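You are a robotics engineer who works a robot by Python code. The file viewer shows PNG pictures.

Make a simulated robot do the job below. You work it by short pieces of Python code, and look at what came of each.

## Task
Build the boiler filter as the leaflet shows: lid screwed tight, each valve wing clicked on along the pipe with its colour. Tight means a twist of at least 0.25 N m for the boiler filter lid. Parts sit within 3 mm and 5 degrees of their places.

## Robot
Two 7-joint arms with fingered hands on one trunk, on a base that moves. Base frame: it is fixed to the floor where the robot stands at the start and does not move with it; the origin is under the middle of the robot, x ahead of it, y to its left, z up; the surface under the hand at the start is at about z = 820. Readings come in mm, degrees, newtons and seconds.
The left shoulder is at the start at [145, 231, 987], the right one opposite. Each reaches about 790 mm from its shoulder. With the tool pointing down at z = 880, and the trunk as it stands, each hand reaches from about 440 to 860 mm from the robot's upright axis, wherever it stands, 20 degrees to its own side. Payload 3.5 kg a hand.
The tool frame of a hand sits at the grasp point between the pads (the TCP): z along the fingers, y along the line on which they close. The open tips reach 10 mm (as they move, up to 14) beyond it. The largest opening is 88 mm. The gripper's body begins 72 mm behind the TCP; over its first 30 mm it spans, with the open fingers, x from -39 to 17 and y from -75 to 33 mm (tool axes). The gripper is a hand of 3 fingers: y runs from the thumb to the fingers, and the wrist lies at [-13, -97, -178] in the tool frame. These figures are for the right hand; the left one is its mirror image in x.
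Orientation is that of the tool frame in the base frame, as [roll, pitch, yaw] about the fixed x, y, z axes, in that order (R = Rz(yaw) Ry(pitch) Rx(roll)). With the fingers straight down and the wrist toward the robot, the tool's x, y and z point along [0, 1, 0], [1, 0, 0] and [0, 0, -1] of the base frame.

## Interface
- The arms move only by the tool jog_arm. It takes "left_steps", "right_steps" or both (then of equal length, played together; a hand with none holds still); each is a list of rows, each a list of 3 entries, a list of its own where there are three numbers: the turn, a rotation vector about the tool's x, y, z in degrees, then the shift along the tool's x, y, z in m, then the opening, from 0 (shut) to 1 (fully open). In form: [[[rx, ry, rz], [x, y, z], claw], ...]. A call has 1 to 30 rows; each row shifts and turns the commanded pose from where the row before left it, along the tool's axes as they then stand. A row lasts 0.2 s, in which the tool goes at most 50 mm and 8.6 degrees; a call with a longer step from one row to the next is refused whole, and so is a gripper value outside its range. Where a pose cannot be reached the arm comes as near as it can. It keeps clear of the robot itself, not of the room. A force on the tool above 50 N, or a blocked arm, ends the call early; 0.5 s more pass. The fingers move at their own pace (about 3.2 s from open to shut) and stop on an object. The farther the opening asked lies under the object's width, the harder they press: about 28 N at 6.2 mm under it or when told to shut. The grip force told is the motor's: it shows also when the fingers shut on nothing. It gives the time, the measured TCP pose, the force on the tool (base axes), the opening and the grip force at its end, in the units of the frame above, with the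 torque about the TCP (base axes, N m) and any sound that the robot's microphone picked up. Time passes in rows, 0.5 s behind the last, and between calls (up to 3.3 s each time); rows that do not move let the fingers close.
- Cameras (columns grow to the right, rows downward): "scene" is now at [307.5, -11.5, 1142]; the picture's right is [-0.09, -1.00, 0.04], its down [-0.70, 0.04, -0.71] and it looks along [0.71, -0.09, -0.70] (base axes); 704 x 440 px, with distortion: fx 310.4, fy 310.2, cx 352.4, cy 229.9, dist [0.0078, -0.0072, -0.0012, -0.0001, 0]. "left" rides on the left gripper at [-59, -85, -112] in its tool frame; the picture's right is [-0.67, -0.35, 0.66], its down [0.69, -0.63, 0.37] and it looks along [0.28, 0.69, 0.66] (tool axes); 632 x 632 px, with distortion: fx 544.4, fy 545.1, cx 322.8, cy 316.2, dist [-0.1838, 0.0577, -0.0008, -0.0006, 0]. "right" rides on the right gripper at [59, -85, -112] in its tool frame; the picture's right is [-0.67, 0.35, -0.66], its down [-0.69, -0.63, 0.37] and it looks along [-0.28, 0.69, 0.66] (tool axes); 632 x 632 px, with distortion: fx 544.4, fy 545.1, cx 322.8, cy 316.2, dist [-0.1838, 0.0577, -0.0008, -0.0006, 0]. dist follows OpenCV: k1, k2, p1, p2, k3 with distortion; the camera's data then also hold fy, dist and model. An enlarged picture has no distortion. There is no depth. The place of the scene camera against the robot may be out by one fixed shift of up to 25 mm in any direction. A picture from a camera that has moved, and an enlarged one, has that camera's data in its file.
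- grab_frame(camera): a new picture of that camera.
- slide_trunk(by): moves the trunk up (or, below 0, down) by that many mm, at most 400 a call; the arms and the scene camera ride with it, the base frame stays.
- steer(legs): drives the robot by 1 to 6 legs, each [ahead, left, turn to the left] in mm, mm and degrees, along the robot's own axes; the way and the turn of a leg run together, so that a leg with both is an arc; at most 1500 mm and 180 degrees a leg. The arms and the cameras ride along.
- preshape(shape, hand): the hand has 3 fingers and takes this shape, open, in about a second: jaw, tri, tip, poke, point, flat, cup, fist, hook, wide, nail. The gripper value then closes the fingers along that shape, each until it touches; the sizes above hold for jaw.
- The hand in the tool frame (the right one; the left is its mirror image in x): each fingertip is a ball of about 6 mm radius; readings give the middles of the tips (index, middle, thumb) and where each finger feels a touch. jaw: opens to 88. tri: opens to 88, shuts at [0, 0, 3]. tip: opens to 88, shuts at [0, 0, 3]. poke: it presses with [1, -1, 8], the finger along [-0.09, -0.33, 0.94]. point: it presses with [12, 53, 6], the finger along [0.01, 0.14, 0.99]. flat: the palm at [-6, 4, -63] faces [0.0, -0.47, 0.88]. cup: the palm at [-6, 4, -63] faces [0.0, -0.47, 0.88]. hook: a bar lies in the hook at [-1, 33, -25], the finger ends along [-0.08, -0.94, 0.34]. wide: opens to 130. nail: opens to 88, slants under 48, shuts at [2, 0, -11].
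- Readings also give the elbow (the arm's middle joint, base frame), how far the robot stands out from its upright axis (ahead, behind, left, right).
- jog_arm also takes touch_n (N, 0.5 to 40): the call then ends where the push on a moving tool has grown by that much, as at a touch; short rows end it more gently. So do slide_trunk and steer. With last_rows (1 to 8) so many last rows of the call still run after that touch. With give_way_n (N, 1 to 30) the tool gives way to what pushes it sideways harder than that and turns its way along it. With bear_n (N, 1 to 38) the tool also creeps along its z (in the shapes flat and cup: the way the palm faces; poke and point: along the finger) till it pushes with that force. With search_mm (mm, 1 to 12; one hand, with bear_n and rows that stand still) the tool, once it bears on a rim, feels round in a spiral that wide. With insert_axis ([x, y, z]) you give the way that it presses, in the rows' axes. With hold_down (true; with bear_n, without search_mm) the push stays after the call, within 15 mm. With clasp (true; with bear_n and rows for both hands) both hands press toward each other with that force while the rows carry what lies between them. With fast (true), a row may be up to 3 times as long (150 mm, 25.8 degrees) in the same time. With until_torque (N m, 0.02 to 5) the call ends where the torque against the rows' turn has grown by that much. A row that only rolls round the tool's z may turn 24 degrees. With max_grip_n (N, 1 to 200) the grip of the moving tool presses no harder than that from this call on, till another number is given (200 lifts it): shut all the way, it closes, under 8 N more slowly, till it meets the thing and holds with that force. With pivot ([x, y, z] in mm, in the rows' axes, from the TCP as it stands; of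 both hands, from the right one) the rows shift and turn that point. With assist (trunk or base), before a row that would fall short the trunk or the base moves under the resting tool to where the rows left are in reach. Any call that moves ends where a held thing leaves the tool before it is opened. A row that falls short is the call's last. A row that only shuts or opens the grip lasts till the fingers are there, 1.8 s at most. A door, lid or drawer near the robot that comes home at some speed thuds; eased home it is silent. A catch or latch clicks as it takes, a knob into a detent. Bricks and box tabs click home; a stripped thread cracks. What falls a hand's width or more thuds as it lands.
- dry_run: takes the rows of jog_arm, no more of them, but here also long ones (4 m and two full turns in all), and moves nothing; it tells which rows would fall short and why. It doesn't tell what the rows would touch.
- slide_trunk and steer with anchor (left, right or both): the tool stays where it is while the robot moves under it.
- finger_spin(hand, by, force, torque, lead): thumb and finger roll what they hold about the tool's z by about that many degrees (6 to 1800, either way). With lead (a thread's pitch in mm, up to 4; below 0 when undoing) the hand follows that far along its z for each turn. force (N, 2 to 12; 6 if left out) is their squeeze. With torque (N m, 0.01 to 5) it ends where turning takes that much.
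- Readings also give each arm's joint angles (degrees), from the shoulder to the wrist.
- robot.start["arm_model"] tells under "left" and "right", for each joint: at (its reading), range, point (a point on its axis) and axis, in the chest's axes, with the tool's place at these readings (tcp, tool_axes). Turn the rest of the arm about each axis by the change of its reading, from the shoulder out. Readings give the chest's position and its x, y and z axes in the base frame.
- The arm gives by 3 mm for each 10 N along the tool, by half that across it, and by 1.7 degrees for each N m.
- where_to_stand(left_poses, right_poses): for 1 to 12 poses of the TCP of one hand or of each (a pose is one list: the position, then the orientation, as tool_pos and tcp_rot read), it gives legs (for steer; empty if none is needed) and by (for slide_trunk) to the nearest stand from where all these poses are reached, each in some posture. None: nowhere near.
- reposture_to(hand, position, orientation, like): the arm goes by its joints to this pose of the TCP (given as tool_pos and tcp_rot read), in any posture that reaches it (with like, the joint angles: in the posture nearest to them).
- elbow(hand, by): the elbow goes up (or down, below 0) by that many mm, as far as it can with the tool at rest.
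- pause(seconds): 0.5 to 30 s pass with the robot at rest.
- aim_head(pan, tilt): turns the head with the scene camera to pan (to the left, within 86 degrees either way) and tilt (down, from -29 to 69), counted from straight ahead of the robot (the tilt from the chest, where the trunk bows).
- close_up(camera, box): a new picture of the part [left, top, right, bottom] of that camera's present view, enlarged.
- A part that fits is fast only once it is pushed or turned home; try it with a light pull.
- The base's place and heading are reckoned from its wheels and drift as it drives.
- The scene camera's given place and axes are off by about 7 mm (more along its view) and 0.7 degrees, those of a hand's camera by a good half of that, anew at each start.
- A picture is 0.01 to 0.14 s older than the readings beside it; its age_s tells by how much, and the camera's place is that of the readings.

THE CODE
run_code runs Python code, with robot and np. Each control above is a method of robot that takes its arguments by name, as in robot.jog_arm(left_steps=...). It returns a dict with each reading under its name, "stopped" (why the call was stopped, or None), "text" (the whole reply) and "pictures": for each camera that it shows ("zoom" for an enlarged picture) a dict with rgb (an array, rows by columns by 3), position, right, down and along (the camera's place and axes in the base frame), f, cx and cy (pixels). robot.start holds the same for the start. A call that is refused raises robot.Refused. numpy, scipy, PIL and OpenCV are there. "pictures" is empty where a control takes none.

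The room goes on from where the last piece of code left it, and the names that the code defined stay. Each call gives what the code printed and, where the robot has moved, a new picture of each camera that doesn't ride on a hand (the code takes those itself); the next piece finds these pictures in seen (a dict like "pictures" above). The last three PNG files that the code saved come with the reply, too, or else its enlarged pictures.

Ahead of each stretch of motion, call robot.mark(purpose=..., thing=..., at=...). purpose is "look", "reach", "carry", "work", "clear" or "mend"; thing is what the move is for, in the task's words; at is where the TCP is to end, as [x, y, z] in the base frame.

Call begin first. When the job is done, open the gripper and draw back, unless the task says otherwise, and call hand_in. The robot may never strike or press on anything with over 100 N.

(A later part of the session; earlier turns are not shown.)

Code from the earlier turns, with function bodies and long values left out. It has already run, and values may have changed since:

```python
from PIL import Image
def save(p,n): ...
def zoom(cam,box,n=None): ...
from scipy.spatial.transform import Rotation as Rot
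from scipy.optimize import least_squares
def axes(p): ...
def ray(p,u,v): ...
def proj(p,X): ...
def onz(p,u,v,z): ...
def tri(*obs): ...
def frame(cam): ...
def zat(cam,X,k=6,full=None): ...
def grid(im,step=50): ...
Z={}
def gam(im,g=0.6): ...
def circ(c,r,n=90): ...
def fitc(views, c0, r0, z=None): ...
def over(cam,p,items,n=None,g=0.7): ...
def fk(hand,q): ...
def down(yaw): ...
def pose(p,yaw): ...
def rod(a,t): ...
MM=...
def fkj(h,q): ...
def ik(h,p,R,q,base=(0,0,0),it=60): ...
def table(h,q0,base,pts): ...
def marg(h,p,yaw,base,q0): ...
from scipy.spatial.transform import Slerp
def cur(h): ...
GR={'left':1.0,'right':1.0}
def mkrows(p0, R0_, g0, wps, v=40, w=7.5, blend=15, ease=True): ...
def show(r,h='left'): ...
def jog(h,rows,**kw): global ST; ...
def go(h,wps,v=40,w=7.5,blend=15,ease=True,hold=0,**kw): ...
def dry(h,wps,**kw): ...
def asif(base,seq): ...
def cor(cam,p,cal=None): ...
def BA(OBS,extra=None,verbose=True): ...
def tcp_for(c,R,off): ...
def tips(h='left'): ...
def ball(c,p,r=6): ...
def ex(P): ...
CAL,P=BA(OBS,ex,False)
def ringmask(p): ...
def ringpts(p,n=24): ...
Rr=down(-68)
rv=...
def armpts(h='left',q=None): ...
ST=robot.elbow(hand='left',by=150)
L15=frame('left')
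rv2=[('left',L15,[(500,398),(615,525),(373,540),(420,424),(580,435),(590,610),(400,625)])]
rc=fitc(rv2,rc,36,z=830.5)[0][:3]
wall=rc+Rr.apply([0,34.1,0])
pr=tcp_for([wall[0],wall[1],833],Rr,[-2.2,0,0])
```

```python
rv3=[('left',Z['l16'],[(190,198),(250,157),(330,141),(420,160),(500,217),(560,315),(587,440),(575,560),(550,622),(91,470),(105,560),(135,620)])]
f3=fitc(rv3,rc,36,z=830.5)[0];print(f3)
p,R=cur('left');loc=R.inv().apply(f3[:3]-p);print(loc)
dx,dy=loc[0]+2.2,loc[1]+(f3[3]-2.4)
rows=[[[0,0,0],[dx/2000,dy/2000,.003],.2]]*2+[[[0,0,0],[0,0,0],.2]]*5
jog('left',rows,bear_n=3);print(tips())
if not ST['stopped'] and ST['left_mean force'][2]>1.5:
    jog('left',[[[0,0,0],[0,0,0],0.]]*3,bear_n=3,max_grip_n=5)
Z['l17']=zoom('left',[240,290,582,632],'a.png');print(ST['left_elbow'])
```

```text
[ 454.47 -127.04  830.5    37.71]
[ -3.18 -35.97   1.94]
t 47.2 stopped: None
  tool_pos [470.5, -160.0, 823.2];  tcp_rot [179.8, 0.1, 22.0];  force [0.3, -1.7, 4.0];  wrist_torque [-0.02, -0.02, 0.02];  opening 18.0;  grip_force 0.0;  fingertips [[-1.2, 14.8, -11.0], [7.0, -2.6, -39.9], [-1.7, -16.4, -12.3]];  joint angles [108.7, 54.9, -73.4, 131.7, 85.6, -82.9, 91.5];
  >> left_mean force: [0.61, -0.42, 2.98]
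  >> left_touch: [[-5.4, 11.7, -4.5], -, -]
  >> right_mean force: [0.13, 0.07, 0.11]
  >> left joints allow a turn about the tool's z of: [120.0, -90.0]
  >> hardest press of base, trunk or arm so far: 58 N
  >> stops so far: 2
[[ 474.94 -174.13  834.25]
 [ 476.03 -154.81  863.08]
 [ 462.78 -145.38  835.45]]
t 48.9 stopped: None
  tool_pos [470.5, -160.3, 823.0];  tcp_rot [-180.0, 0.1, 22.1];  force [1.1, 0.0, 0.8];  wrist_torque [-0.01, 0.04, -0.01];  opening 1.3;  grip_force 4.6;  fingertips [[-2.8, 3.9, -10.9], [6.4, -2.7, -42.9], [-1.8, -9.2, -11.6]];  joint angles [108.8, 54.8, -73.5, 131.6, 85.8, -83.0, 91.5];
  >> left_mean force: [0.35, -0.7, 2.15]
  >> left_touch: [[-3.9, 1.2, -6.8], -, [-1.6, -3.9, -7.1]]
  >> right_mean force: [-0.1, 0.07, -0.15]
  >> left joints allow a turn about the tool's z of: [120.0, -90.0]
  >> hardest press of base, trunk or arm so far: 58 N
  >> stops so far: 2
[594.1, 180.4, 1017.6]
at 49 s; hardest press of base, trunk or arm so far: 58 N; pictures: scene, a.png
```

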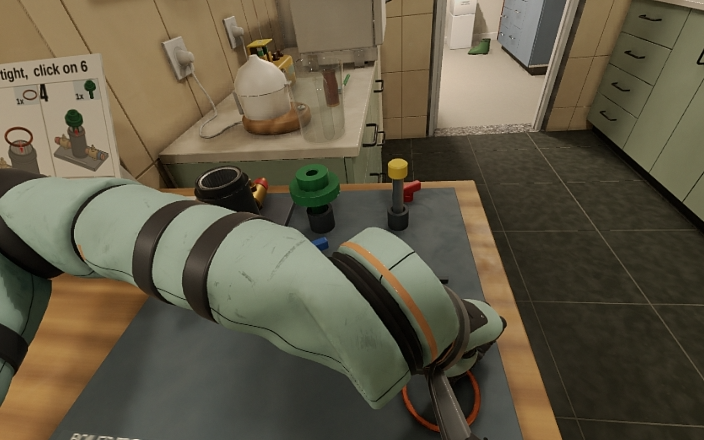

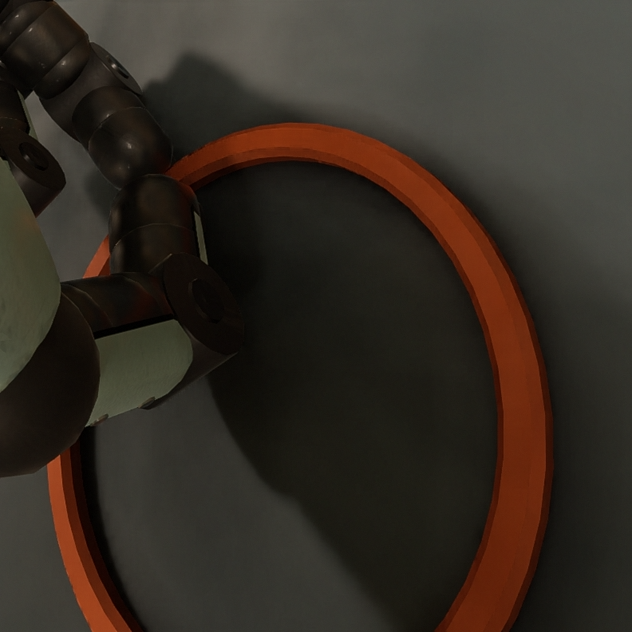

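```python
robot.mark(purpose='carry',thing='O-ring',at=[764,22,945])
jog('left',[[[0,0,0],[0,0,-d/1000],0.] for d in [3,6,8,8,8,8,6]])
Z['l18']=zoom('left',[240,290,582,632],'a.png');L18=frame('left');save(L18,'b.png');print(ST['left_elbow'])
```

```text
t 50.7 stopped: None
  tool_pos [470.8, -158.2, 869.4];  tcp_rot [179.9, 0.1, 22.0];  force [0.4, -0.1, -0.1];  wrist_torque [-0.01, 0.01, 0.02];  opening 0.2;  grip_force 4.7;  fingertips [[-3.4, 4.3, -9.9], [6.5, -1.5, -48.6], [-2.2, -9.5, -11.1]];  joint angles [115.1, 56.8, -70.5, 130.4, 95.5, -84.1, 89.6];
  >> left_touch: [[-2.0, 0.1, -6.2], -, [-2.5, -5.0, -6.1]]
  >> left joints allow a turn about the tool's z of: [110.0, -100.0]
  >> hardest press of base, trunk or arm so far: 58 N
  >> stops so far: 2
[590.0, 184.0, 1048.8]
at 51 s; hardest press of base, trunk or arm so far: 58 N; pictures: scene, a.png, b.png
```

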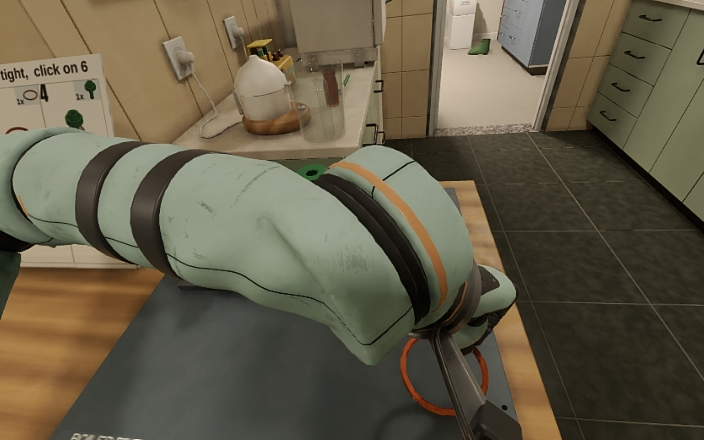

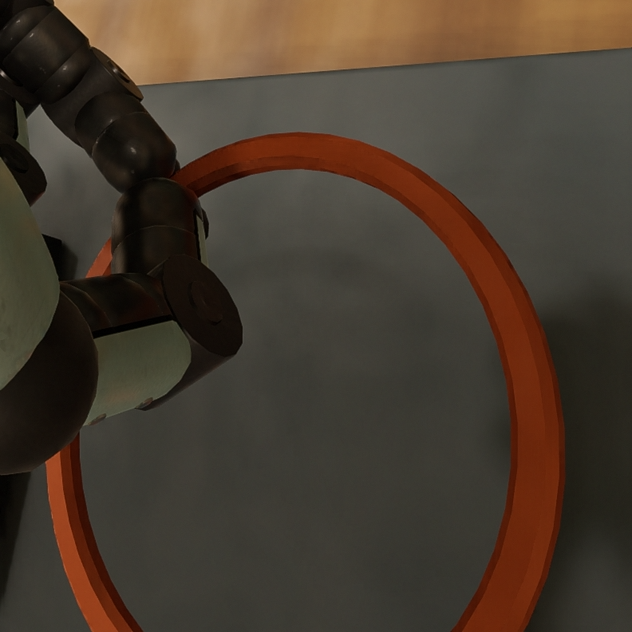

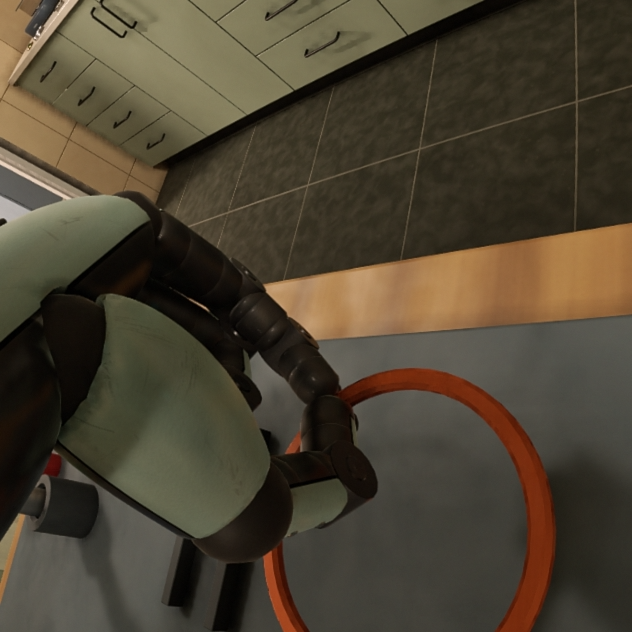

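```python
def sim(h,wps):
    # my own model: joint margins and elbow along the waypoints
    q=np.array(ST[h+'_joint angles']);p,R=cur(h);b=ST['robot x, y, heading'];rg=MM[h][3]
    for w in wps:
        sl=Slerp([0,1],Rot.concatenate([R,w[1]]));mm=1e9
        for t in np.linspace(0,1,9)[1:]:
            q,e,m=ik(h,p+(np.array(w[0])-p)*t,sl(t).as_matrix(),q,b,6);mm=min(mm,m)
        p,R=np.array(w[0],float),w[1];print('  ',p.round(),'q',q.round(),'err %.1f margin %.0f'%(e,mm),'elbow',armpts(h,q)[3].round())
NK=np.array([748.4,53.3,948.0])
Rb=down(-58);pb=tcp_for(NK+[0,0,14],Rb,[-2.3,-36.5,-6.2])
wps=[([525,-150,945],down(-66),None),([680,-30,985],down(-60),None),(pb+[-3,-2,20],Rb,None),(pb,Rb,None)]
sim('left',wps);t=dry('left',[(w[0],w[1]) for w in wps]);print(t)
if 'every row' in t: go('left',wps,v=26,blend=14)
print(ST['left_elbow'])
Z['l19']=zoom('left',[255,330,600,632]);Z['s19']=zoom('scene',[162,143,280,217])
Image.fromarray(gam(Z['l19']['rgb'],.6)).save('a.png');Image.fromarray(gam(Z['s19']['rgb'],.6)).save('b.png')
```

```text
[ 525. -150.  945.] q [120.  63. -66. 119. 110. -86.  75.] err 0.0 margin 16 elbow [ 582.  211. 1077.]
   [680. -30. 985.] q [111.  82. -59. 102. 123. -87.  43.] err 0.0 margin 26 elbow [ 559.  315. 1065.]
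   [767.  22. 976.] q [106.  83. -58.  85. 126. -87.  26.] err 0.0 margin 38 elbow [ 560.  321. 1052.]
   [770.  24. 956.] q [104.  84. -58.  87. 124. -83.  24.] err 0.0 margin 38 elbow [ 560.  325. 1045.]
every row is in reach
left fingertips at the last pose, as now bent (base frame): [[767.0, 19.0, 967.0], [772.0, 29.0, 1005.0], [761.0, 30.0, 968.0]]
t 55.0 stopped: None
  tool_pos [768.3, 22.6, 955.5];  tcp_rot [180.0, 0.0, 32.0];  force [-0.8, -0.3, -0.2];  wrist_torque [0.02, -0.02, 0.0];  opening 0.2;  grip_force 5.0;  fingertips [[-3.4, 4.3, -9.9], [6.5, -1.5, -48.6], [-2.2, -9.5, -11.1]];  joint angles [102.8, 84.5, -57.0, 88.3, 124.7, -83.9, 24.9];
  >> left_touch: [[-1.7, -1.3, -5.9], -, [-1.1, -4.9, -5.6]]
  >> left joints allow a turn about the tool's z of: [60.0, -130.0]
  >> hardest press of base, trunk or arm so far: 58 N
  >> stops so far: 2
[556.1, 329.1, 1047.1]
at 55 s; hardest press of base, trunk or arm so far: 58 N; pictures: scene, a.png, b.png
```

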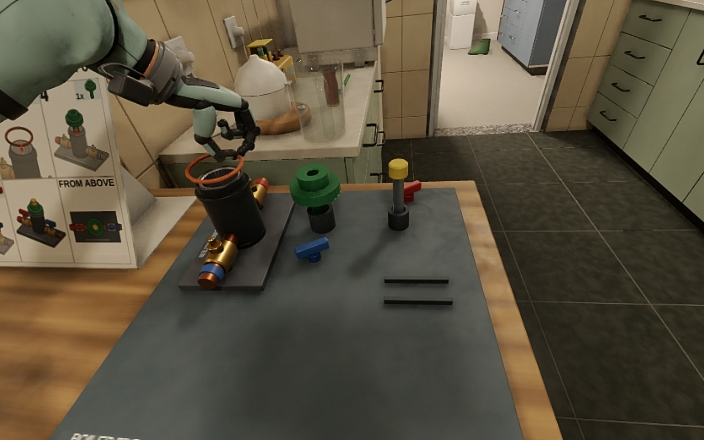

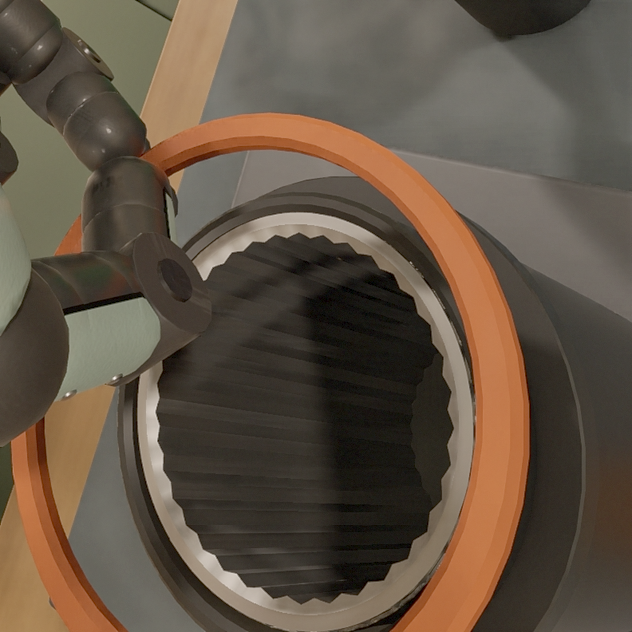

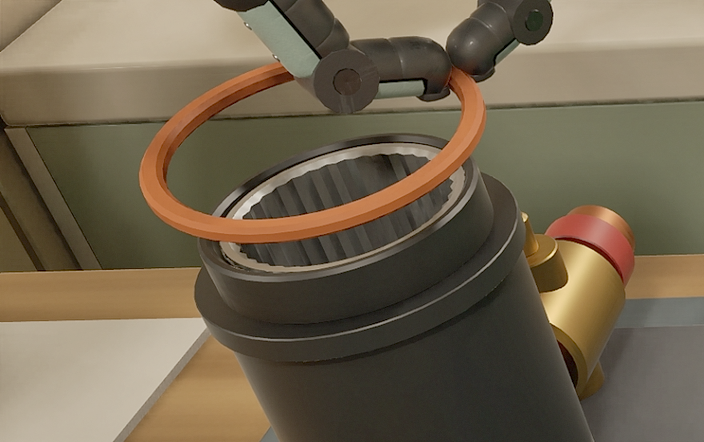

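```python
def fit_torus(views,c0,R0=34.1,r0=2.4):
    rays=[(ray(cor(cam,p),*pt),sg) for cam,p,o_,i_ in views for sg,pts in((1,o_),(-1,i_)) for pt in pts]
    t=np.linspace(0,2*np.pi,1441)
    def f(x):
        Rm=Rot.from_rotvec(np.radians([x[3],x[4],0]));C=x[:3]+Rm.apply(np.c_[x[5]*np.cos(t),x[5]*np.sin(t),0*t]);n=Rm.apply([0,0,1]);res=[]
        for (o,d),sg in rays:
            ds=np.linalg.norm(np.cross(C-o,d),axis=1).min();X=o+d*((x[:3]-o)@n)/(d@n)
            res.append(np.sign(np.linalg.norm(X-x[:3])-x[5])*ds-sg*x[6])
        return res
    so=least_squares(f,np.r_[c0,1,1,R0,r0]);return so.x,round(float(np.sqrt(np.mean(so.fun**2))),2)
TV=[('left',Z['l19'],[(160,143),(270,113),(360,134),(440,193),(495,280),(525,400),(526,500),(505,575),(472,625),(12,470),(25,550),(62,620),(70,228)],[(185,167),(270,150),(350,172),(415,230),(455,310),(475,420),(462,520),(420,600),(44,440),(60,530),(110,612)]),
('scene',Z['s19'],[(139,180),(170,122),(230,79),(275,63),(486,105),(465,160),(400,207),(320,236),(240,243),(175,226)],[(166,178),(195,130),(250,95),(462,105),(440,152),(380,192),(300,216),(230,218),(185,206)])]
tr=fit_torus(TV,[747,52,962]);print('ring',tr)
no=fitc([('left',Z['l19'],[(118,420),(135,520),(180,600),(200,232),(290,194),(350,200)]),('scene',Z['s19'],[(199,241),(400,134),(479,170),(270,283),(400,254),(300,155)])],NK,31);print('neck outer',no)
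fl=fitc([('left',Z['l19'],[(340,176),(582,440),(570,570),(547,315)]),('scene',Z['s19'],[(195,290),(275,339),(403,315),(493,259),(522,213)])],NK-[0,0,11],36);print('flange',fl)
so_=fitc([('left',Z['l19'],[(137,420),(160,535),(220,606),(310,631),(400,600),(474,420),(420,277),(295,211),(215,243)]),('scene',Z['s19'],[(218,240),(280,272),(360,260),(440,220),(466,175),(395,143),(300,165)])],NK,26);print('strainer',so_)
over('left',Z['l19'],[circ(no[0],no[0][3]),circ(fl[0],fl[0][3])],'a.png',.45);over('scene',Z['s19'],[circ(no[0],no[0][3]),circ(fl[0],fl[0][3])],'b.png',.5);
```

```text
ring (array([746.32,  52.09, 965.21,   2.08,  -3.81,  34.07,   2.47]), 0.29)
neck outer (array([749.32,  53.53, 947.19,  30.92]), 1.0)
flange (array([748.79,  53.53, 936.49,  36.57]), 2.23)
strainer (array([749.33,  53.1 , 947.11,  27.49]), 2.1)
at 55 s; hardest press of base, trunk or arm so far: 58 N; pictures: a.png, b.png
```

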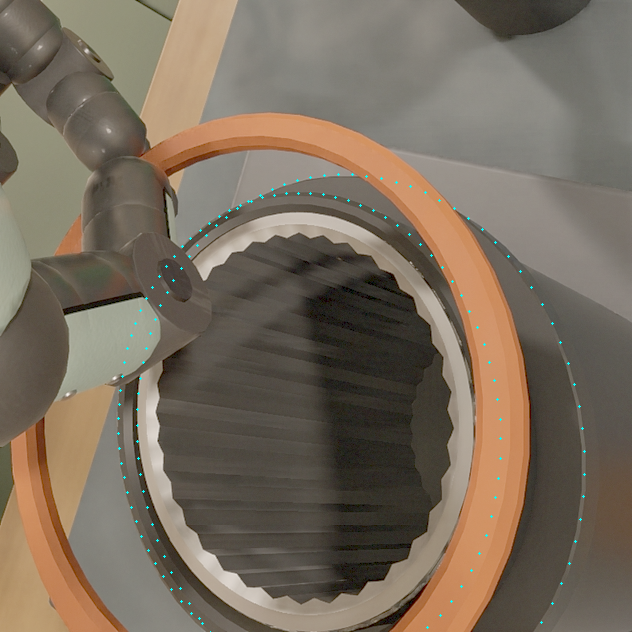

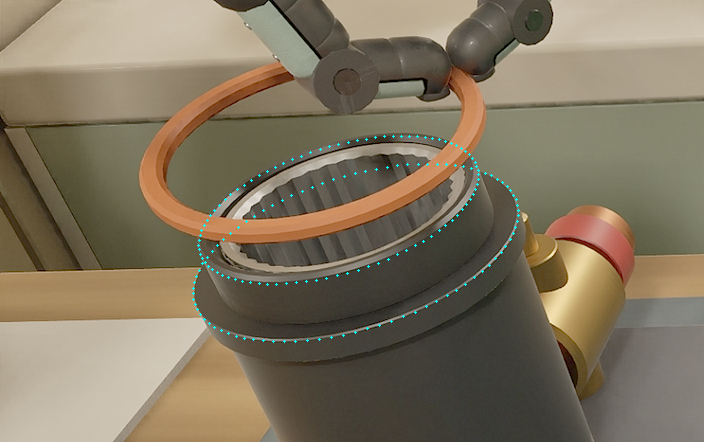

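```python
p,R=cur('left');c=tr[0][:3]
dR=Rot.from_rotvec(np.radians(-2.0)*R.apply([1,0,0]))*Rot.from_rotvec(np.radians([tr[0][3],tr[0][4],0])).inv()
RINGLOC=R.inv().apply(c-p);print(RINGLOC)
R2=dR*R;print('free side dz',(Rot.from_rotvec(np.radians(-2.0)*R.apply([1,0,0]))*R).apply([0,-68,0])[2])
p2=tcp_for([749.2,53.5,953.5],R2,RINGLOC)
go('left',[(p2,R2,None)],v=3.5,w=1.5,hold=1)
Z['l20']=zoom('left',[255,330,600,632]);Z['s20']=zoom('scene',[162,143,280,217])
Image.fromarray(gam(Z['l20']['rgb'],.5)).save('a.png');Image.fromarray(gam(Z['s20']['rgb'],.5)).save('b.png')
```

```text
[ -3.01 -36.66  -9.71]
free side dz -2.373165775770075
t 56.6 stopped: None
  tool_pos [769.9, 23.4, 946.8];  tcp_rot [178.3, 4.2, 31.9];  force [0.0, -0.1, -0.2];  wrist_torque [0.02, -0.01, -0.01];  opening 0.2;  grip_force 5.0;  fingertips [[-3.4, 4.3, -9.9], [6.5, -1.5, -48.6], [-2.2, -9.5, -11.1]];  joint angles [99.5, 85.2, -55.7, 87.3, 127.2, -80.0, 21.9];
  >> left_touch: [[-2.4, 0.1, -5.1], -, [-0.9, -5.6, -5.6]]
  >> left joints allow a turn about the tool's z of: [60.0, -130.0]
  >> hardest press of base, trunk or arm so far: 58 N
  >> stops so far: 2
at 57 s; hardest press of base, trunk or arm so far: 58 N; pictures: scene, a.png, b.png
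```

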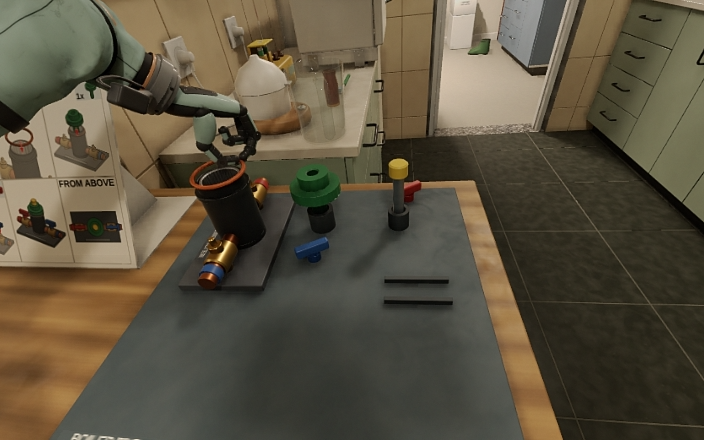

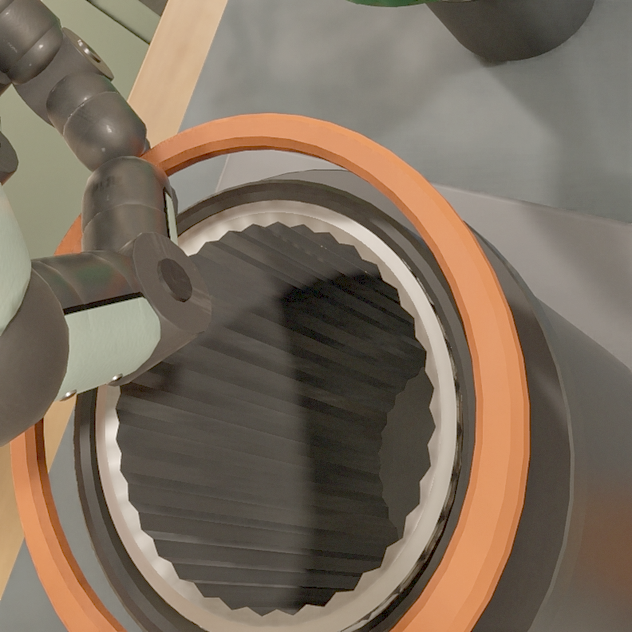

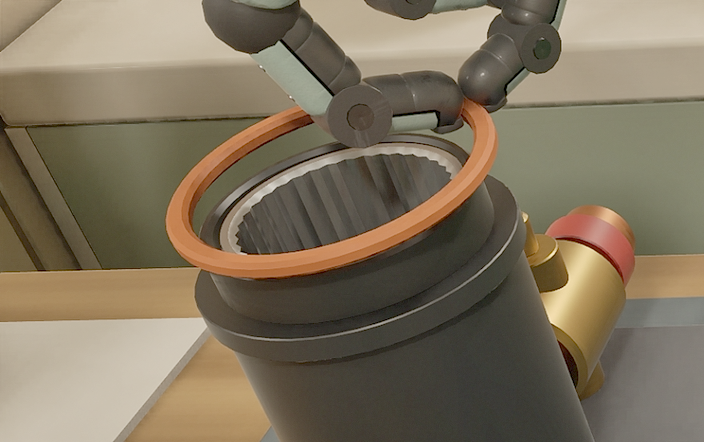

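```python
TV=[('left',Z['l20'],TV[0][2],TV[0][3]),
('scene',Z['s20'],[(166,222),(195,168),(250,127),(295,108),(499,142),(478,190),(420,232),(340,265),(260,279),(200,266)],[(191,222),(215,180),(270,141),(475,140),(455,180),(400,217),(320,246),(260,255),(212,246)])]
tr=fit_torus(TV,[747,52,954]);print('ring',tr)
NS=[(199,241),(400,134),(479,170),(270,283),(400,254),(300,155)]
no=fitc([('left',Z['l20'],[(74,430),(90,530),(133,610),(185,208),(280,180),(350,190)]),('scene',Z['s20'],NS)],NK,31);print('neck outer',no)
fl=fitc([('left',Z['l20'],[(320,169),(572,450),(558,580),(537,315)]),('scene',Z['s20'],[(195,290),(275,339),(403,315),(493,259),(522,213)])],NK-[0,0,11],36);print('flange',fl)
p,R=cur('left');print(p+R.apply(RINGLOC))
over('left',Z['l20'],[circ(no[0],no[0][3]),circ(fl[0],fl[0][3])],'a.png',.45);over('scene',Z['s20'],[circ(no[0],no[0][3]),circ(fl[0],fl[0][3])],'b.png',.5);
```

```text
ring (array([751.2 ,  52.51, 953.58,  -1.63,  -1.28,  34.5 ,   2.5 ]), 0.25)
neck outer (array([751.41,  53.66, 946.37,  31.34]), 1.08)
flange (array([751.27,  53.96, 935.38,  36.92]), 1.77)
[748.37  53.5  955.62]
at 57 s; hardest press of base, trunk or arm so far: 58 N; pictures: a.png, b.png
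```

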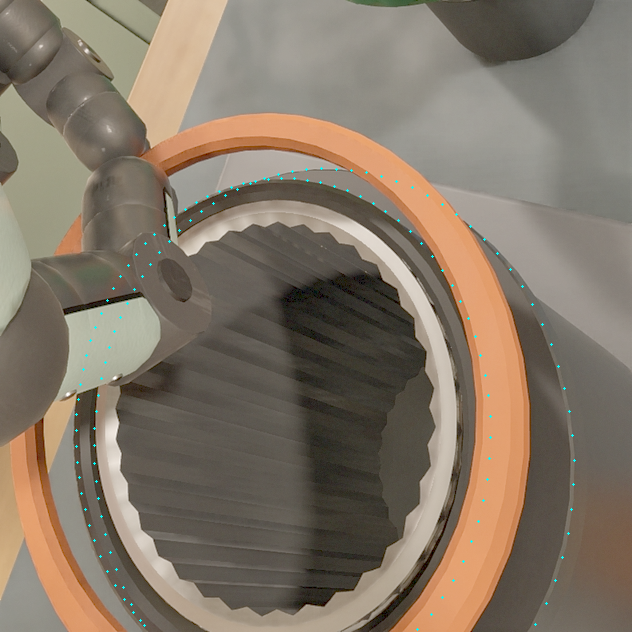

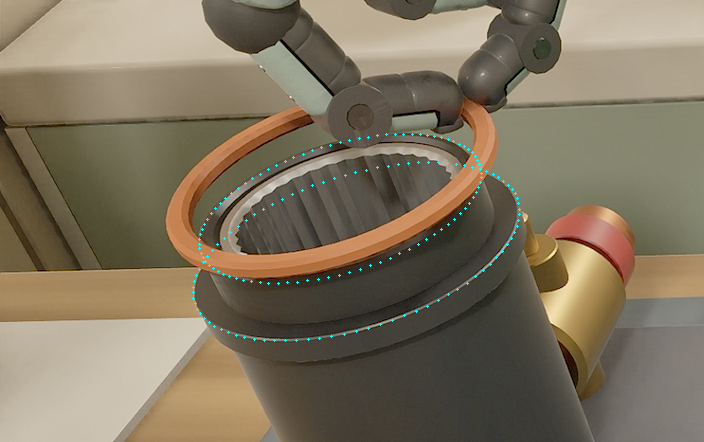

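```python
p,R=cur('left')
go('left',[(p+[.1,1.0,-2],R,None),(p+[.1,1.0,-6.5],R,None)],v=1.2,blend=0,ease=False,touch_n=1.8)
Z['l21']=zoom('left',[255,330,600,632]);Z['s21']=zoom('scene',[162,143,280,217])
Image.fromarray(gam(Z['l21']['rgb'],.5)).save('a.png');Image.fromarray(gam(Z['s21']['rgb'],.5)).save('b.png')
```

```text
t 58.6 stopped: stopped in row 6 (left hand): the force on the tool changed by as much as was asked; the commanded pose now lies on the row's line, as far along as the tool got
  tool_pos [770.0, 24.6, 941.0];  tcp_rot [178.3, 4.2, 31.9];  force [-0.6, -0.8, -0.8];  wrist_torque [-0.03, -0.01, 0.0];  opening 0.2;  grip_force 4.3;  fingertips [[-3.4, 4.3, -9.9], [6.5, -1.5, -48.6], [-2.2, -9.5, -11.1]];  joint angles [98.5, 85.4, -55.6, 87.6, 126.8, -79.1, 21.3];
  >> left_touch: [[-2.0, 0.6, -5.2], -, [-0.7, -5.4, -6.4]]
  >> left joints allow a turn about the tool's z of: [60.0, -140.0]
  >> hardest press of base, trunk or arm so far: 58 N
  >> stops so far: 2
  >> stopped in row 6 (left hand): the force on the tool changed by as much as was asked; the commanded pose now lies on the row's line, as far along as the tool got
at 59 s; hardest press of base, trunk or arm so far: 58 N; pictures: scene, a.png, b.png
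```

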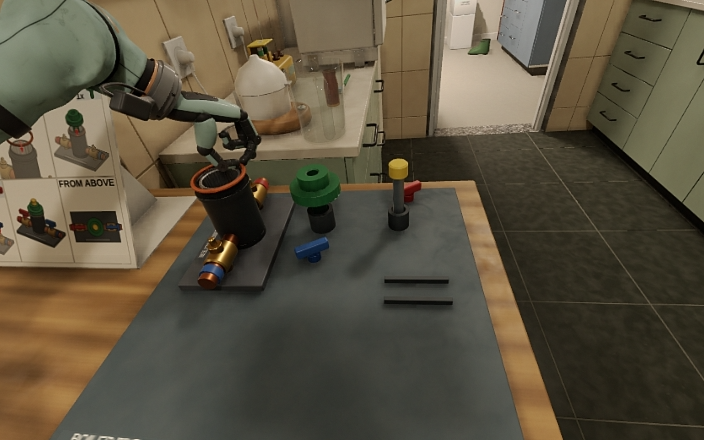

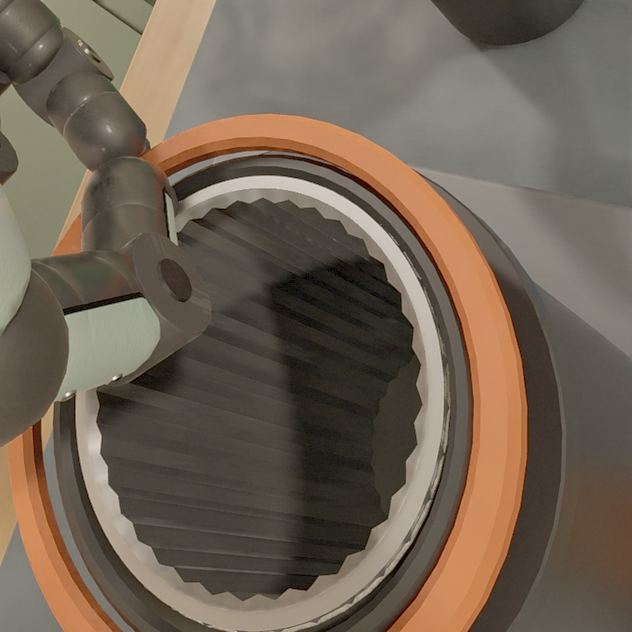

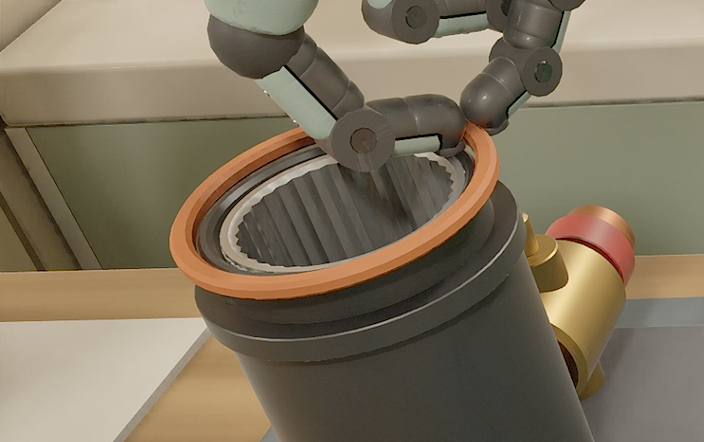

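```python
robot.mark(purpose='clear',thing='O-ring',at=[770,24,975])
jog('left',[[[0,0,0],[0,0,0],0.14]])
Z['l22']=zoom('left',[255,330,600,632]);Z['s22']=zoom('scene',[162,143,280,217])
Image.fromarray(gam(Z['l22']['rgb'],.5)).save('a.png');Image.fromarray(gam(Z['s22']['rgb'],.5)).save('b.png')
```

```text
t 59.8 stopped: None
  tool_pos [770.4, 25.6, 939.5];  tcp_rot [178.3, 4.2, 31.9];  force [0.1, 0.5, 0.2];  wrist_torque [0.02, 0.01, -0.03];  opening 13.6;  grip_force 0.0;  fingertips [[-3.0, 13.2, -10.3], [7.1, -3.1, -40.0], [-1.9, -14.1, -11.1]];  joint angles [98.4, 85.5, -55.5, 87.7, 126.8, -79.0, 21.2];
  >> left_mean force: [0.11, -0.26, -0.07]
  >> right_mean force: [-0.04, 0.09, 0.0]
  >> left joints allow a turn about the tool's z of: [60.0, -140.0]
  >> hardest press of base, trunk or arm so far: 58 N
  >> stops so far: 2
at 60 s; hardest press of base, trunk or arm so far: 58 N; pictures: scene, a.png, b.png
```

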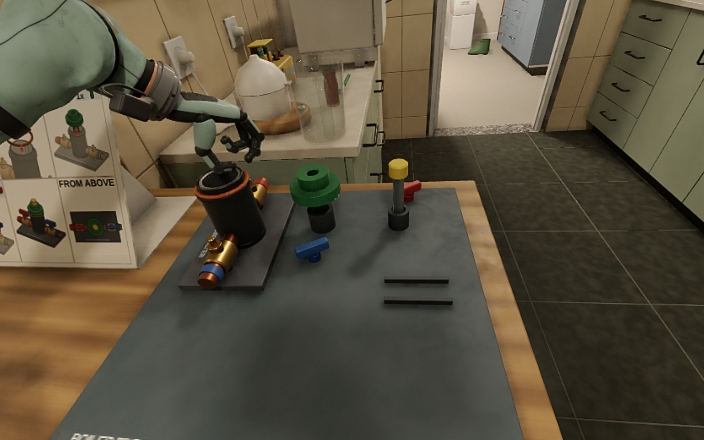

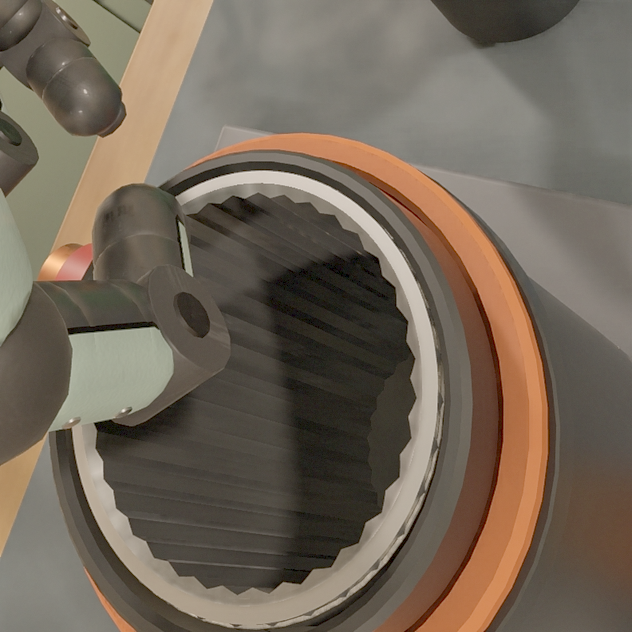

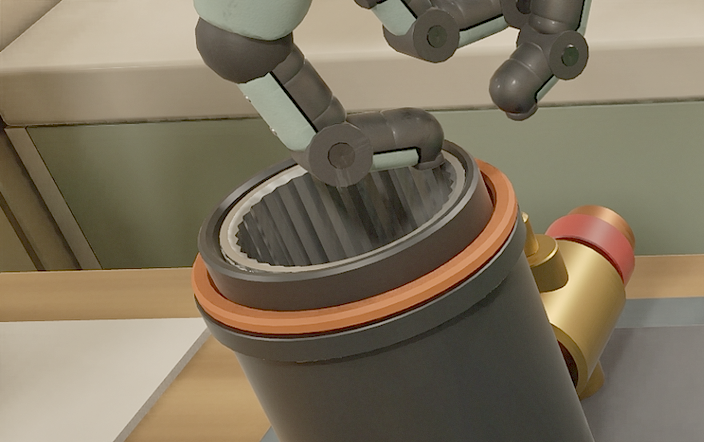

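```python
LID=np.array([738.3,-69.2,930.]);Rl=down(-20);pl=tcp_for(LID+[0,0,25],Rl,[1.5,-.6,0])
p,R=cur('left')
wps=[(p+[0,0,30],R,0.3),(pl+[5,25,25],down(-26),0.8),(pl,Rl,1.0)]
sim('left',wps);t=dry('left',[(w[0],w[1]) for w in wps]);print(t)
robot.mark(purpose='reach',thing='boiler filter lid',at=[float(pl[0]),float(pl[1]),924])
if 'every row' in t: go('left',wps,v=22,w=6,blend=8)
ST=robot.preshape(shape='jaw',hand='left');GR['left']=1.0;show(ST);print(ST['left_elbow'])
Z['l23']=zoom('left',[290,320,570,600]);Z['s23']=zoom('scene',[258,155,376,235])
over('left',Z['l23'],[circ(LID,23,40)],'a.png');over('scene',Z['s23'],[circ(LID,23,40)],'b.png');
```

```text
[770.  26. 970.] q [103.  84. -56.  84. 129. -84.  23.] err 0.0 margin 35 elbow [ 560.  326. 1043.]
   [743. -46. 980.] q [118.  74. -69.  93. 109. -97.  79.] err 0.0 margin 39 elbow [ 573.  267. 1076.]
   [738. -71. 955.] q [119.  69. -73.  94. 105. -98.  90.] err 0.0 margin 50 elbow [ 580.  244. 1073.]
every row is in reach
left fingertips at the last pose, as now bent (base frame): [[750.0, -78.0, 966.0], [738.0, -64.0, 997.0], [724.0, -69.0, 967.0]]
t 63.0 stopped: None
  tool_pos [738.0, -72.4, 956.5];  tcp_rot [-179.9, 0.0, 69.9];  force [0.9, 0.2, -1.1];  wrist_torque [0.05, 0.04, 0.02];  opening 88.1;  grip_force 0.0;  fingertips [[-0.5, 48.0, 2.0], [6.5, -2.9, -39.7], [0.3, -49.3, 1.1]];  joint angles [118.4, 69.6, -71.5, 94.8, 105.6, -99.5, 91.1];
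  >> left joints allow a turn about the tool's z of: [110.0, -90.0]
  >> hardest press of base, trunk or arm so far: 58 N
  >> stops so far: 2
t 63.9 stopped: None
  tool_pos [738.1, -72.4, 956.5];  tcp_rot [-179.9, 0.0, 69.9];  force [-0.7, 1.2, -0.6];  wrist_torque [0.01, 0.0, 0.01];  opening 84.4;  grip_force 0.0;  fingertips [[-4.5, 46.7, 2.8], [9.1, 42.4, 4.7], [0.3, -49.3, 1.1]];  joint angles [118.4, 69.6, -71.5, 94.8, 105.6, -99.5, 91.1];
  >> hardest press of base, trunk or arm so far: 58 N
  >> stops so far: 2
[579.5, 245.3, 1072.5]
at 64 s; hardest press of base, trunk or arm so far: 58 N; pictures: scene, a.png, b.png
```

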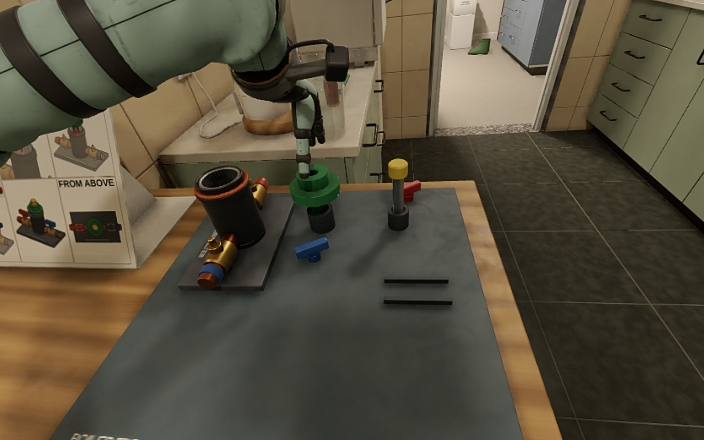

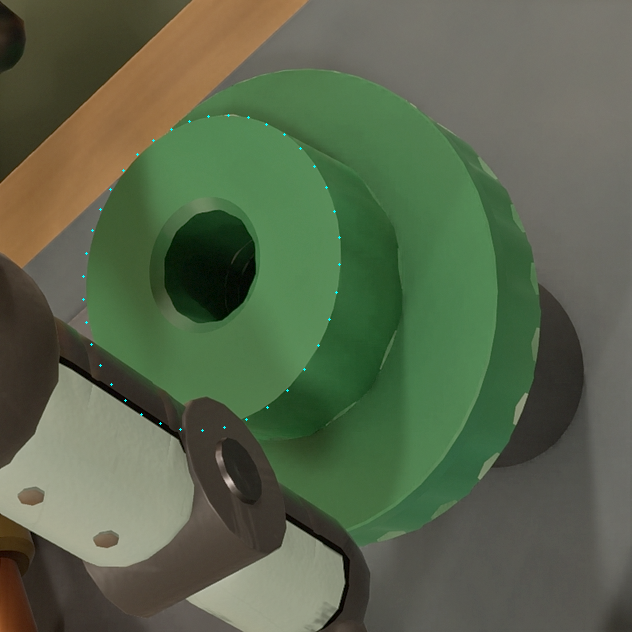

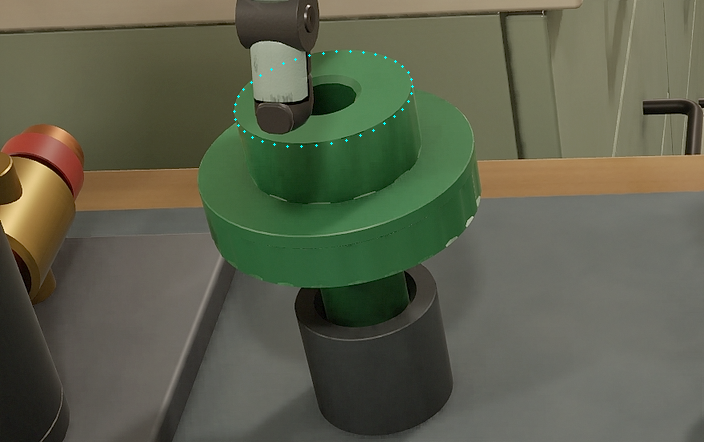

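```python
print(fitc([('left',Z['l23'],[(87,290),(130,163),(230,114),(310,160),(340,260),(310,360),(250,415)]),('scene',Z['s23'],[(236,115),(300,146),(370,132),(412,85),(350,50)])],LID,23))
pl=tcp_for([738.3,-69.3,924.5],Rl,[1.7,-.6,0])
go('left',[(pl+[0,0,14],Rl,0.8),(pl,Rl,0.66)],v=8,blend=4,touch_n=8)
if not ST['stopped']: jog('left',[[[0,0,0],[0,0,0],0.3]],max_grip_n=18)
Z['l24']=zoom('left',[230,270,560,600],'a.png');
```

```text
(array([738.1 , -69.55, 930.02,  22.75]), 0.86)
t 65.9 stopped: None
  tool_pos [736.3, -70.2, 923.4];  tcp_rot [-179.9, 0.0, 69.9];  force [-0.2, 0.4, 0.0];  wrist_torque [-0.01, 0.02, 0.0];  opening 59.5;  grip_force 0.0;  fingertips [[-5.1, 36.3, 4.0], [9.5, 36.1, 2.9], [0.0, -35.9, 2.1]];  joint angles [114.6, 70.5, -71.9, 98.0, 101.5, -96.0, 92.1];
  >> left joints allow a turn about the tool's z of: [110.0, -90.0]
  >> hardest press of base, trunk or arm so far: 58 N
  >> stops so far: 2
t 67.2 stopped: None
  tool_pos [736.3, -70.3, 923.4];  tcp_rot [-179.9, 0.0, 69.9];  force [0.1, 0.7, 0.0];  wrist_torque [0.03, 0.02, -0.01];  opening 37.2;  grip_force 12.2;  fingertips [[-5.2, 25.7, 3.0], [9.6, 25.7, 3.3], [-1.0, -24.7, 2.6]];  joint angles [114.6, 70.5, -71.9, 98.0, 101.5, -96.0, 92.1];
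  >> left_mean force: [0.19, 0.11, 0.18]
  >> left_touch: [[-2.9, 21.7, 2.7], [10.3, 22.7, 3.3], [0.0, -20.8, 2.5]]
  >> right_mean force: [0.02, 0.12, 0.2]
  >> left joints allow a turn about the tool's z of: [110.0, -90.0]
  >> hardest press of base, trunk or arm so far: 58 N
  >> stops so far: 2
at 67 s; hardest press of base, trunk or arm so far: 58 N; pictures: scene, a.png
```

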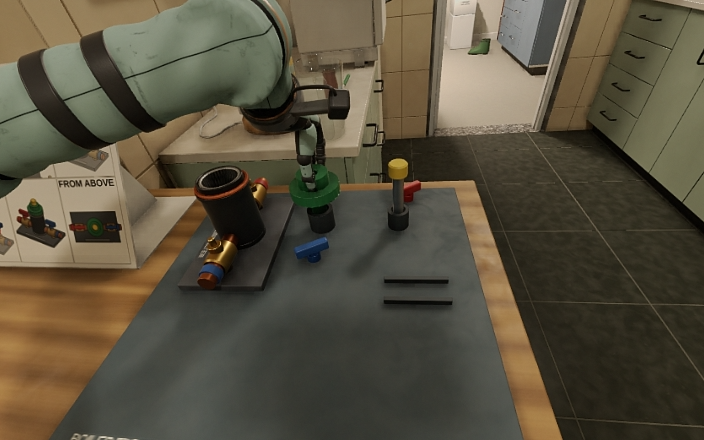

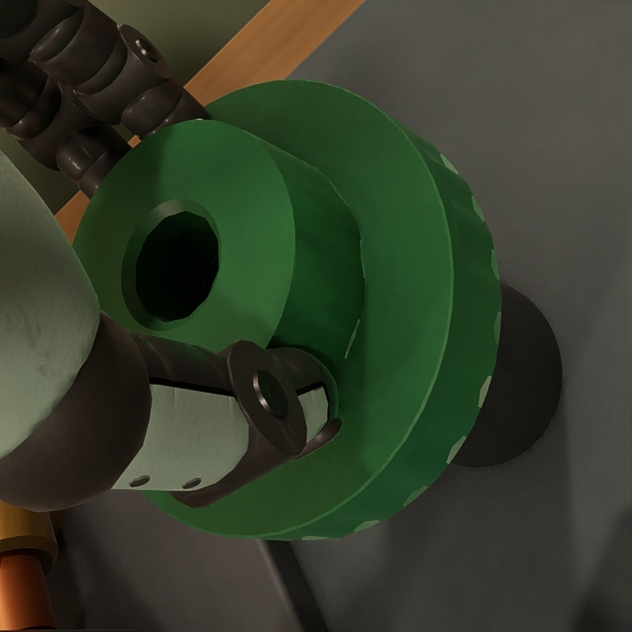

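```python
p,R=cur('left');LIDLOC=R.inv().apply(np.array([738.2,-69.4,930])-p);print(LIDLOC)
Rs=down(28);ps=tcp_for([749,53.4,1062],Rs,LIDLOC)
wps=[(p+[0,0,60],R,None),(p+[0,10,135],down(-8),None),(ps+[-2,-35,12],down(20),None),(ps,Rs,None)]
sim('left',wps+[(ps-[0,0,90],Rs),(ps-[0,0,90],down(-30)),(ps-[0,0,90],down(-85))]);t=dry('left',[(w[0],w[1]) for w in wps]+[(ps-[0,0,90],Rs),(ps-[0,0,90],down(-30)),(ps-[0,0,90],down(-85))]);print(t)
robot.mark(purpose='carry',thing='boiler filter lid',at=[float(ps[0]),float(ps[1]),971])
if 'every row' in t: go('left',wps,v=26,w=7,blend=12)
print(ST['left_elbow'])
Z['l25']=zoom('left',[230,270,632,632],'a.png');zoom('scene',[120,70,310,220],'b.png');
```

```text
[ 1.5   1.46 -6.6 ]
   [736. -70. 983.] q [ 121.   68.  -71.   91.  109. -102.   90.] err 0.0 margin 48 elbow [ 577.  239. 1083.]
   [ 736.  -60. 1058.] q [ 133.   65.  -76.   81.  118. -117.  102.] err 0.0 margin 37 elbow [ 562.  216. 1126.]
   [ 746.   16. 1067.] q [ 142.   70.  -90.   82.  129. -132.  130.] err 0.0 margin 28 elbow [ 544.  242. 1151.]
   [ 748.   51. 1055.] q [ 144.   74.  -94.   85.  132. -135.  138.] err 0.0 margin 26 elbow [ 539.  263. 1150.]
   [748.  51. 965.] q [ 134.   77.  -94.   97.  122. -124.  141.] err 0.0 margin 27 elbow [ 552.  281. 1117.]
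   [748.  51. 965.] q [117.  92. -74. 102. 112. -85.  63.] err 0.0 margin 38 elbow [ 534.  352. 1076.]
   [748.  51. 965.] q [108.  86. -65.  80. 149. -91.  -8.] err 0.0 margin 15 elbow [ 552.  334. 1057.]
every row is in reach
left fingertips at the last pose, as now bent (base frame): [[747.0, 26.0, 963.0], [762.0, 27.0, 963.0], [747.0, 76.0, 963.0]]
t 70.3 stopped: None
  tool_pos [750.0, 51.0, 1053.6];  tcp_rot [179.8, 0.3, 118.3];  force [0.1, 0.1, -1.0];  wrist_torque [0.02, 0.02, -0.01];  opening 35.3;  grip_force 18.2;  fingertips [[-6.4, 24.3, 2.8], [8.8, 25.9, 3.6], [-0.2, -25.9, 2.3]];  joint angles [144.5, 74.9, -94.4, 86.6, 132.1, -135.0, 138.6];
  >> left_touch: [[-4.2, 22.2, 3.3], [8.9, 22.8, 3.4], [-0.4, -21.3, 1.9]]
  >> left joints allow a turn about the tool's z of: [130.0, -40.0]
  >> hardest press of base, trunk or arm so far: 58 N
  >> stops so far: 2
[537.5, 271.8, 1152.8]
at 70 s; hardest press of base, trunk or arm so far: 58 N; pictures: scene, a.png, b.png
```

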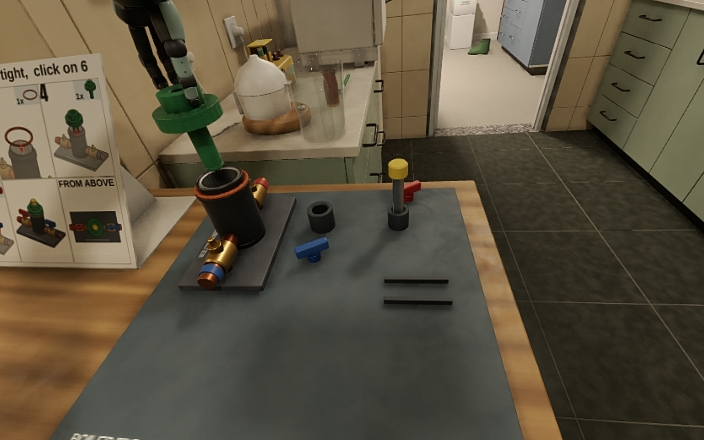

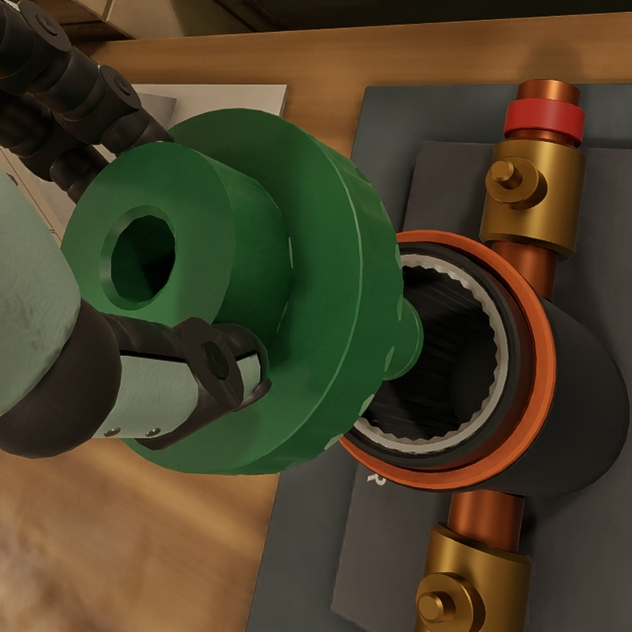

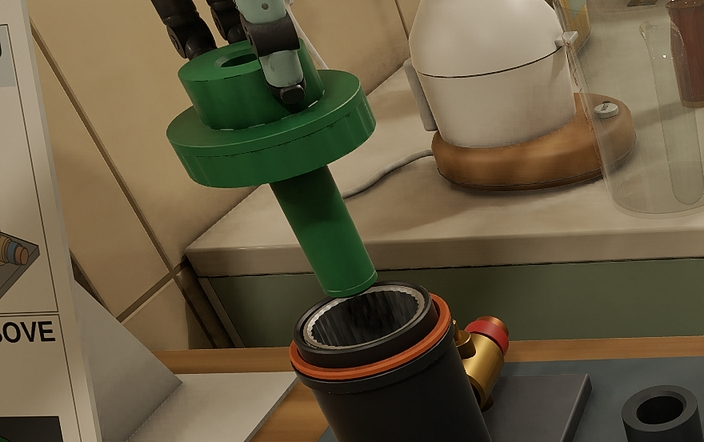

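```python
Z['s25']=zoom('scene',[120,70,310,220]);l25,s25=Z['l25'],Z['s25']
k_=fitc([('left',l25,[(62,245),(100,175),(160,141),(210,165),(234,230),(215,315)]),('scene',s25,[(178,73),(205,53),(240,41),(210,83),(255,73)])],[749,53,1060],23);print('knob',k_)
r_=fitc([('left',l25,[(170,130),(240,108),(310,138),(352,200),(361,280),(340,360),(290,440),(230,470),(150,455)]),('scene',s25,[(165,135),(220,150),(290,131),(340,104),(361,82),(335,69)])],[749,53,1042],36);print('rim',r_)
b_=fitc([('left',l25,[(405,298),(423,340),(400,376)]),('scene',s25,[(327,293),(345,298),(365,290),(378,277)])],[749,53,960],12);print('sleeve end',b_)
st_=fitc([('left',l25,[(410,253),(470,275),(507,360),(480,425),(415,453),(360,430)]),('scene',s25,[(303,335),(340,349),(400,328),(426,300),(395,285)])],NK,27);print('strainer',st_)
rg_=fitc([('left',l25,[(410,230),(500,255),(555,360),(520,460),(440,490),(360,462)]),('scene',s25,[(289,355),(330,381),(400,363),(450,318)])],NK,36);print('ring',rg_)
cl=cor('left',l25);print(onz(cl,500,173,900.8),onz(cl,429,607,900.8),P['rstem'],P['bstem'])
p,R=cur('left');print(p+R.apply(LIDLOC))
```

```text
knob (array([ 748.86,   54.3 , 1060.24,   22.82]), 2.65)
rim (array([ 749.59,   53.88, 1041.9 ,   36.61]), 3.87)
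sleeve end (array([751.55,  51.98, 963.4 ,  12.47]), 1.44)
strainer (array([750.83,  51.77, 946.76,  27.52]), 1.91)
ring (array([751.31,  52.26, 937.16,  37.07]), 2.34)
[814.4   27.53 900.8 ] [684.94  75.1  900.8 ] [813.75  29.54 900.92] [682.1   77.54 900.8 ]
[ 750.54   53.03 1060.2 ]
at 70 s; hardest press of base, trunk or arm so far: 58 N; pictures: 194_zoom.png
```

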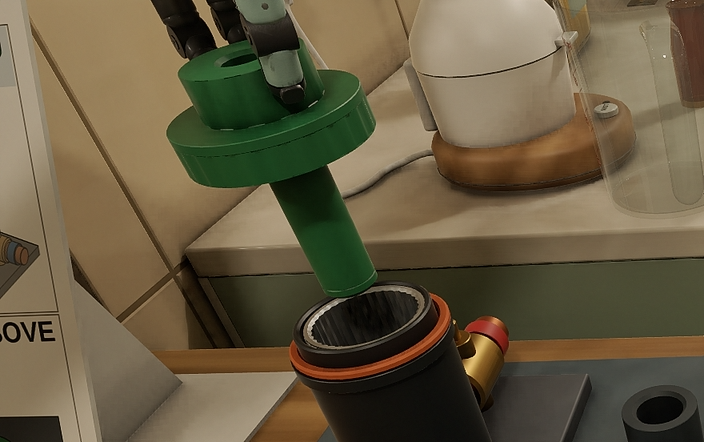

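```python
def level(axis):
    a=np.array(axis,float);a/=np.linalg.norm(a);v=np.cross(a,[0,0,1]);return Rot.from_rotvec(v/np.linalg.norm(v)*np.arccos(a[2]))
p,R=cur('left');RIMLOC=R.inv().apply(r_[0][:3]-p);print(RIMLOC)
R2=level(k_[0][:3]-b_[0][:3])*R
p2=tcp_for([750.7,52.2,970],R2,RIMLOC)
go('left',[(p2+[0,0,50],R2,None),(p2,R2,None)],v=12,blend=3,hold=1)
Z['l26']=zoom('left',[270,300,602,632]);Z['s26']=zoom('scene',[155,135,290,220])
Image.fromarray(gam(Z['l26']['rgb'],.6)).save('a.png');Image.fromarray(gam(Z['s26']['rgb'],.6)).save('b.png')
```

```text
[ 2.79  0.96 11.69]
t 72.5 stopped: None
  tool_pos [751.2, 50.5, 985.6];  tcp_rot [-179.3, -1.8, 118.2];  force [-0.7, 0.0, 0.0];  wrist_torque [-0.02, -0.02, 0.02];  opening 35.2;  grip_force 18.4;  fingertips [[-5.0, 24.8, 3.1], [8.8, 25.9, 3.6], [-0.7, -24.7, 3.2]];  joint angles [137.3, 76.4, -95.0, 93.7, 126.1, -127.9, 140.0];
  >> left_touch: [[-3.0, 21.9, 2.4], [8.9, 23.0, 3.5], [-1.1, -20.9, 2.9]]
  >> left joints allow a turn about the tool's z of: [130.0, -50.0]
  >> hardest press of base, trunk or arm so far: 58 N
  >> stops so far: 2
at 72 s; hardest press of base, trunk or arm so far: 58 N; pictures: scene, a.png, b.png
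```

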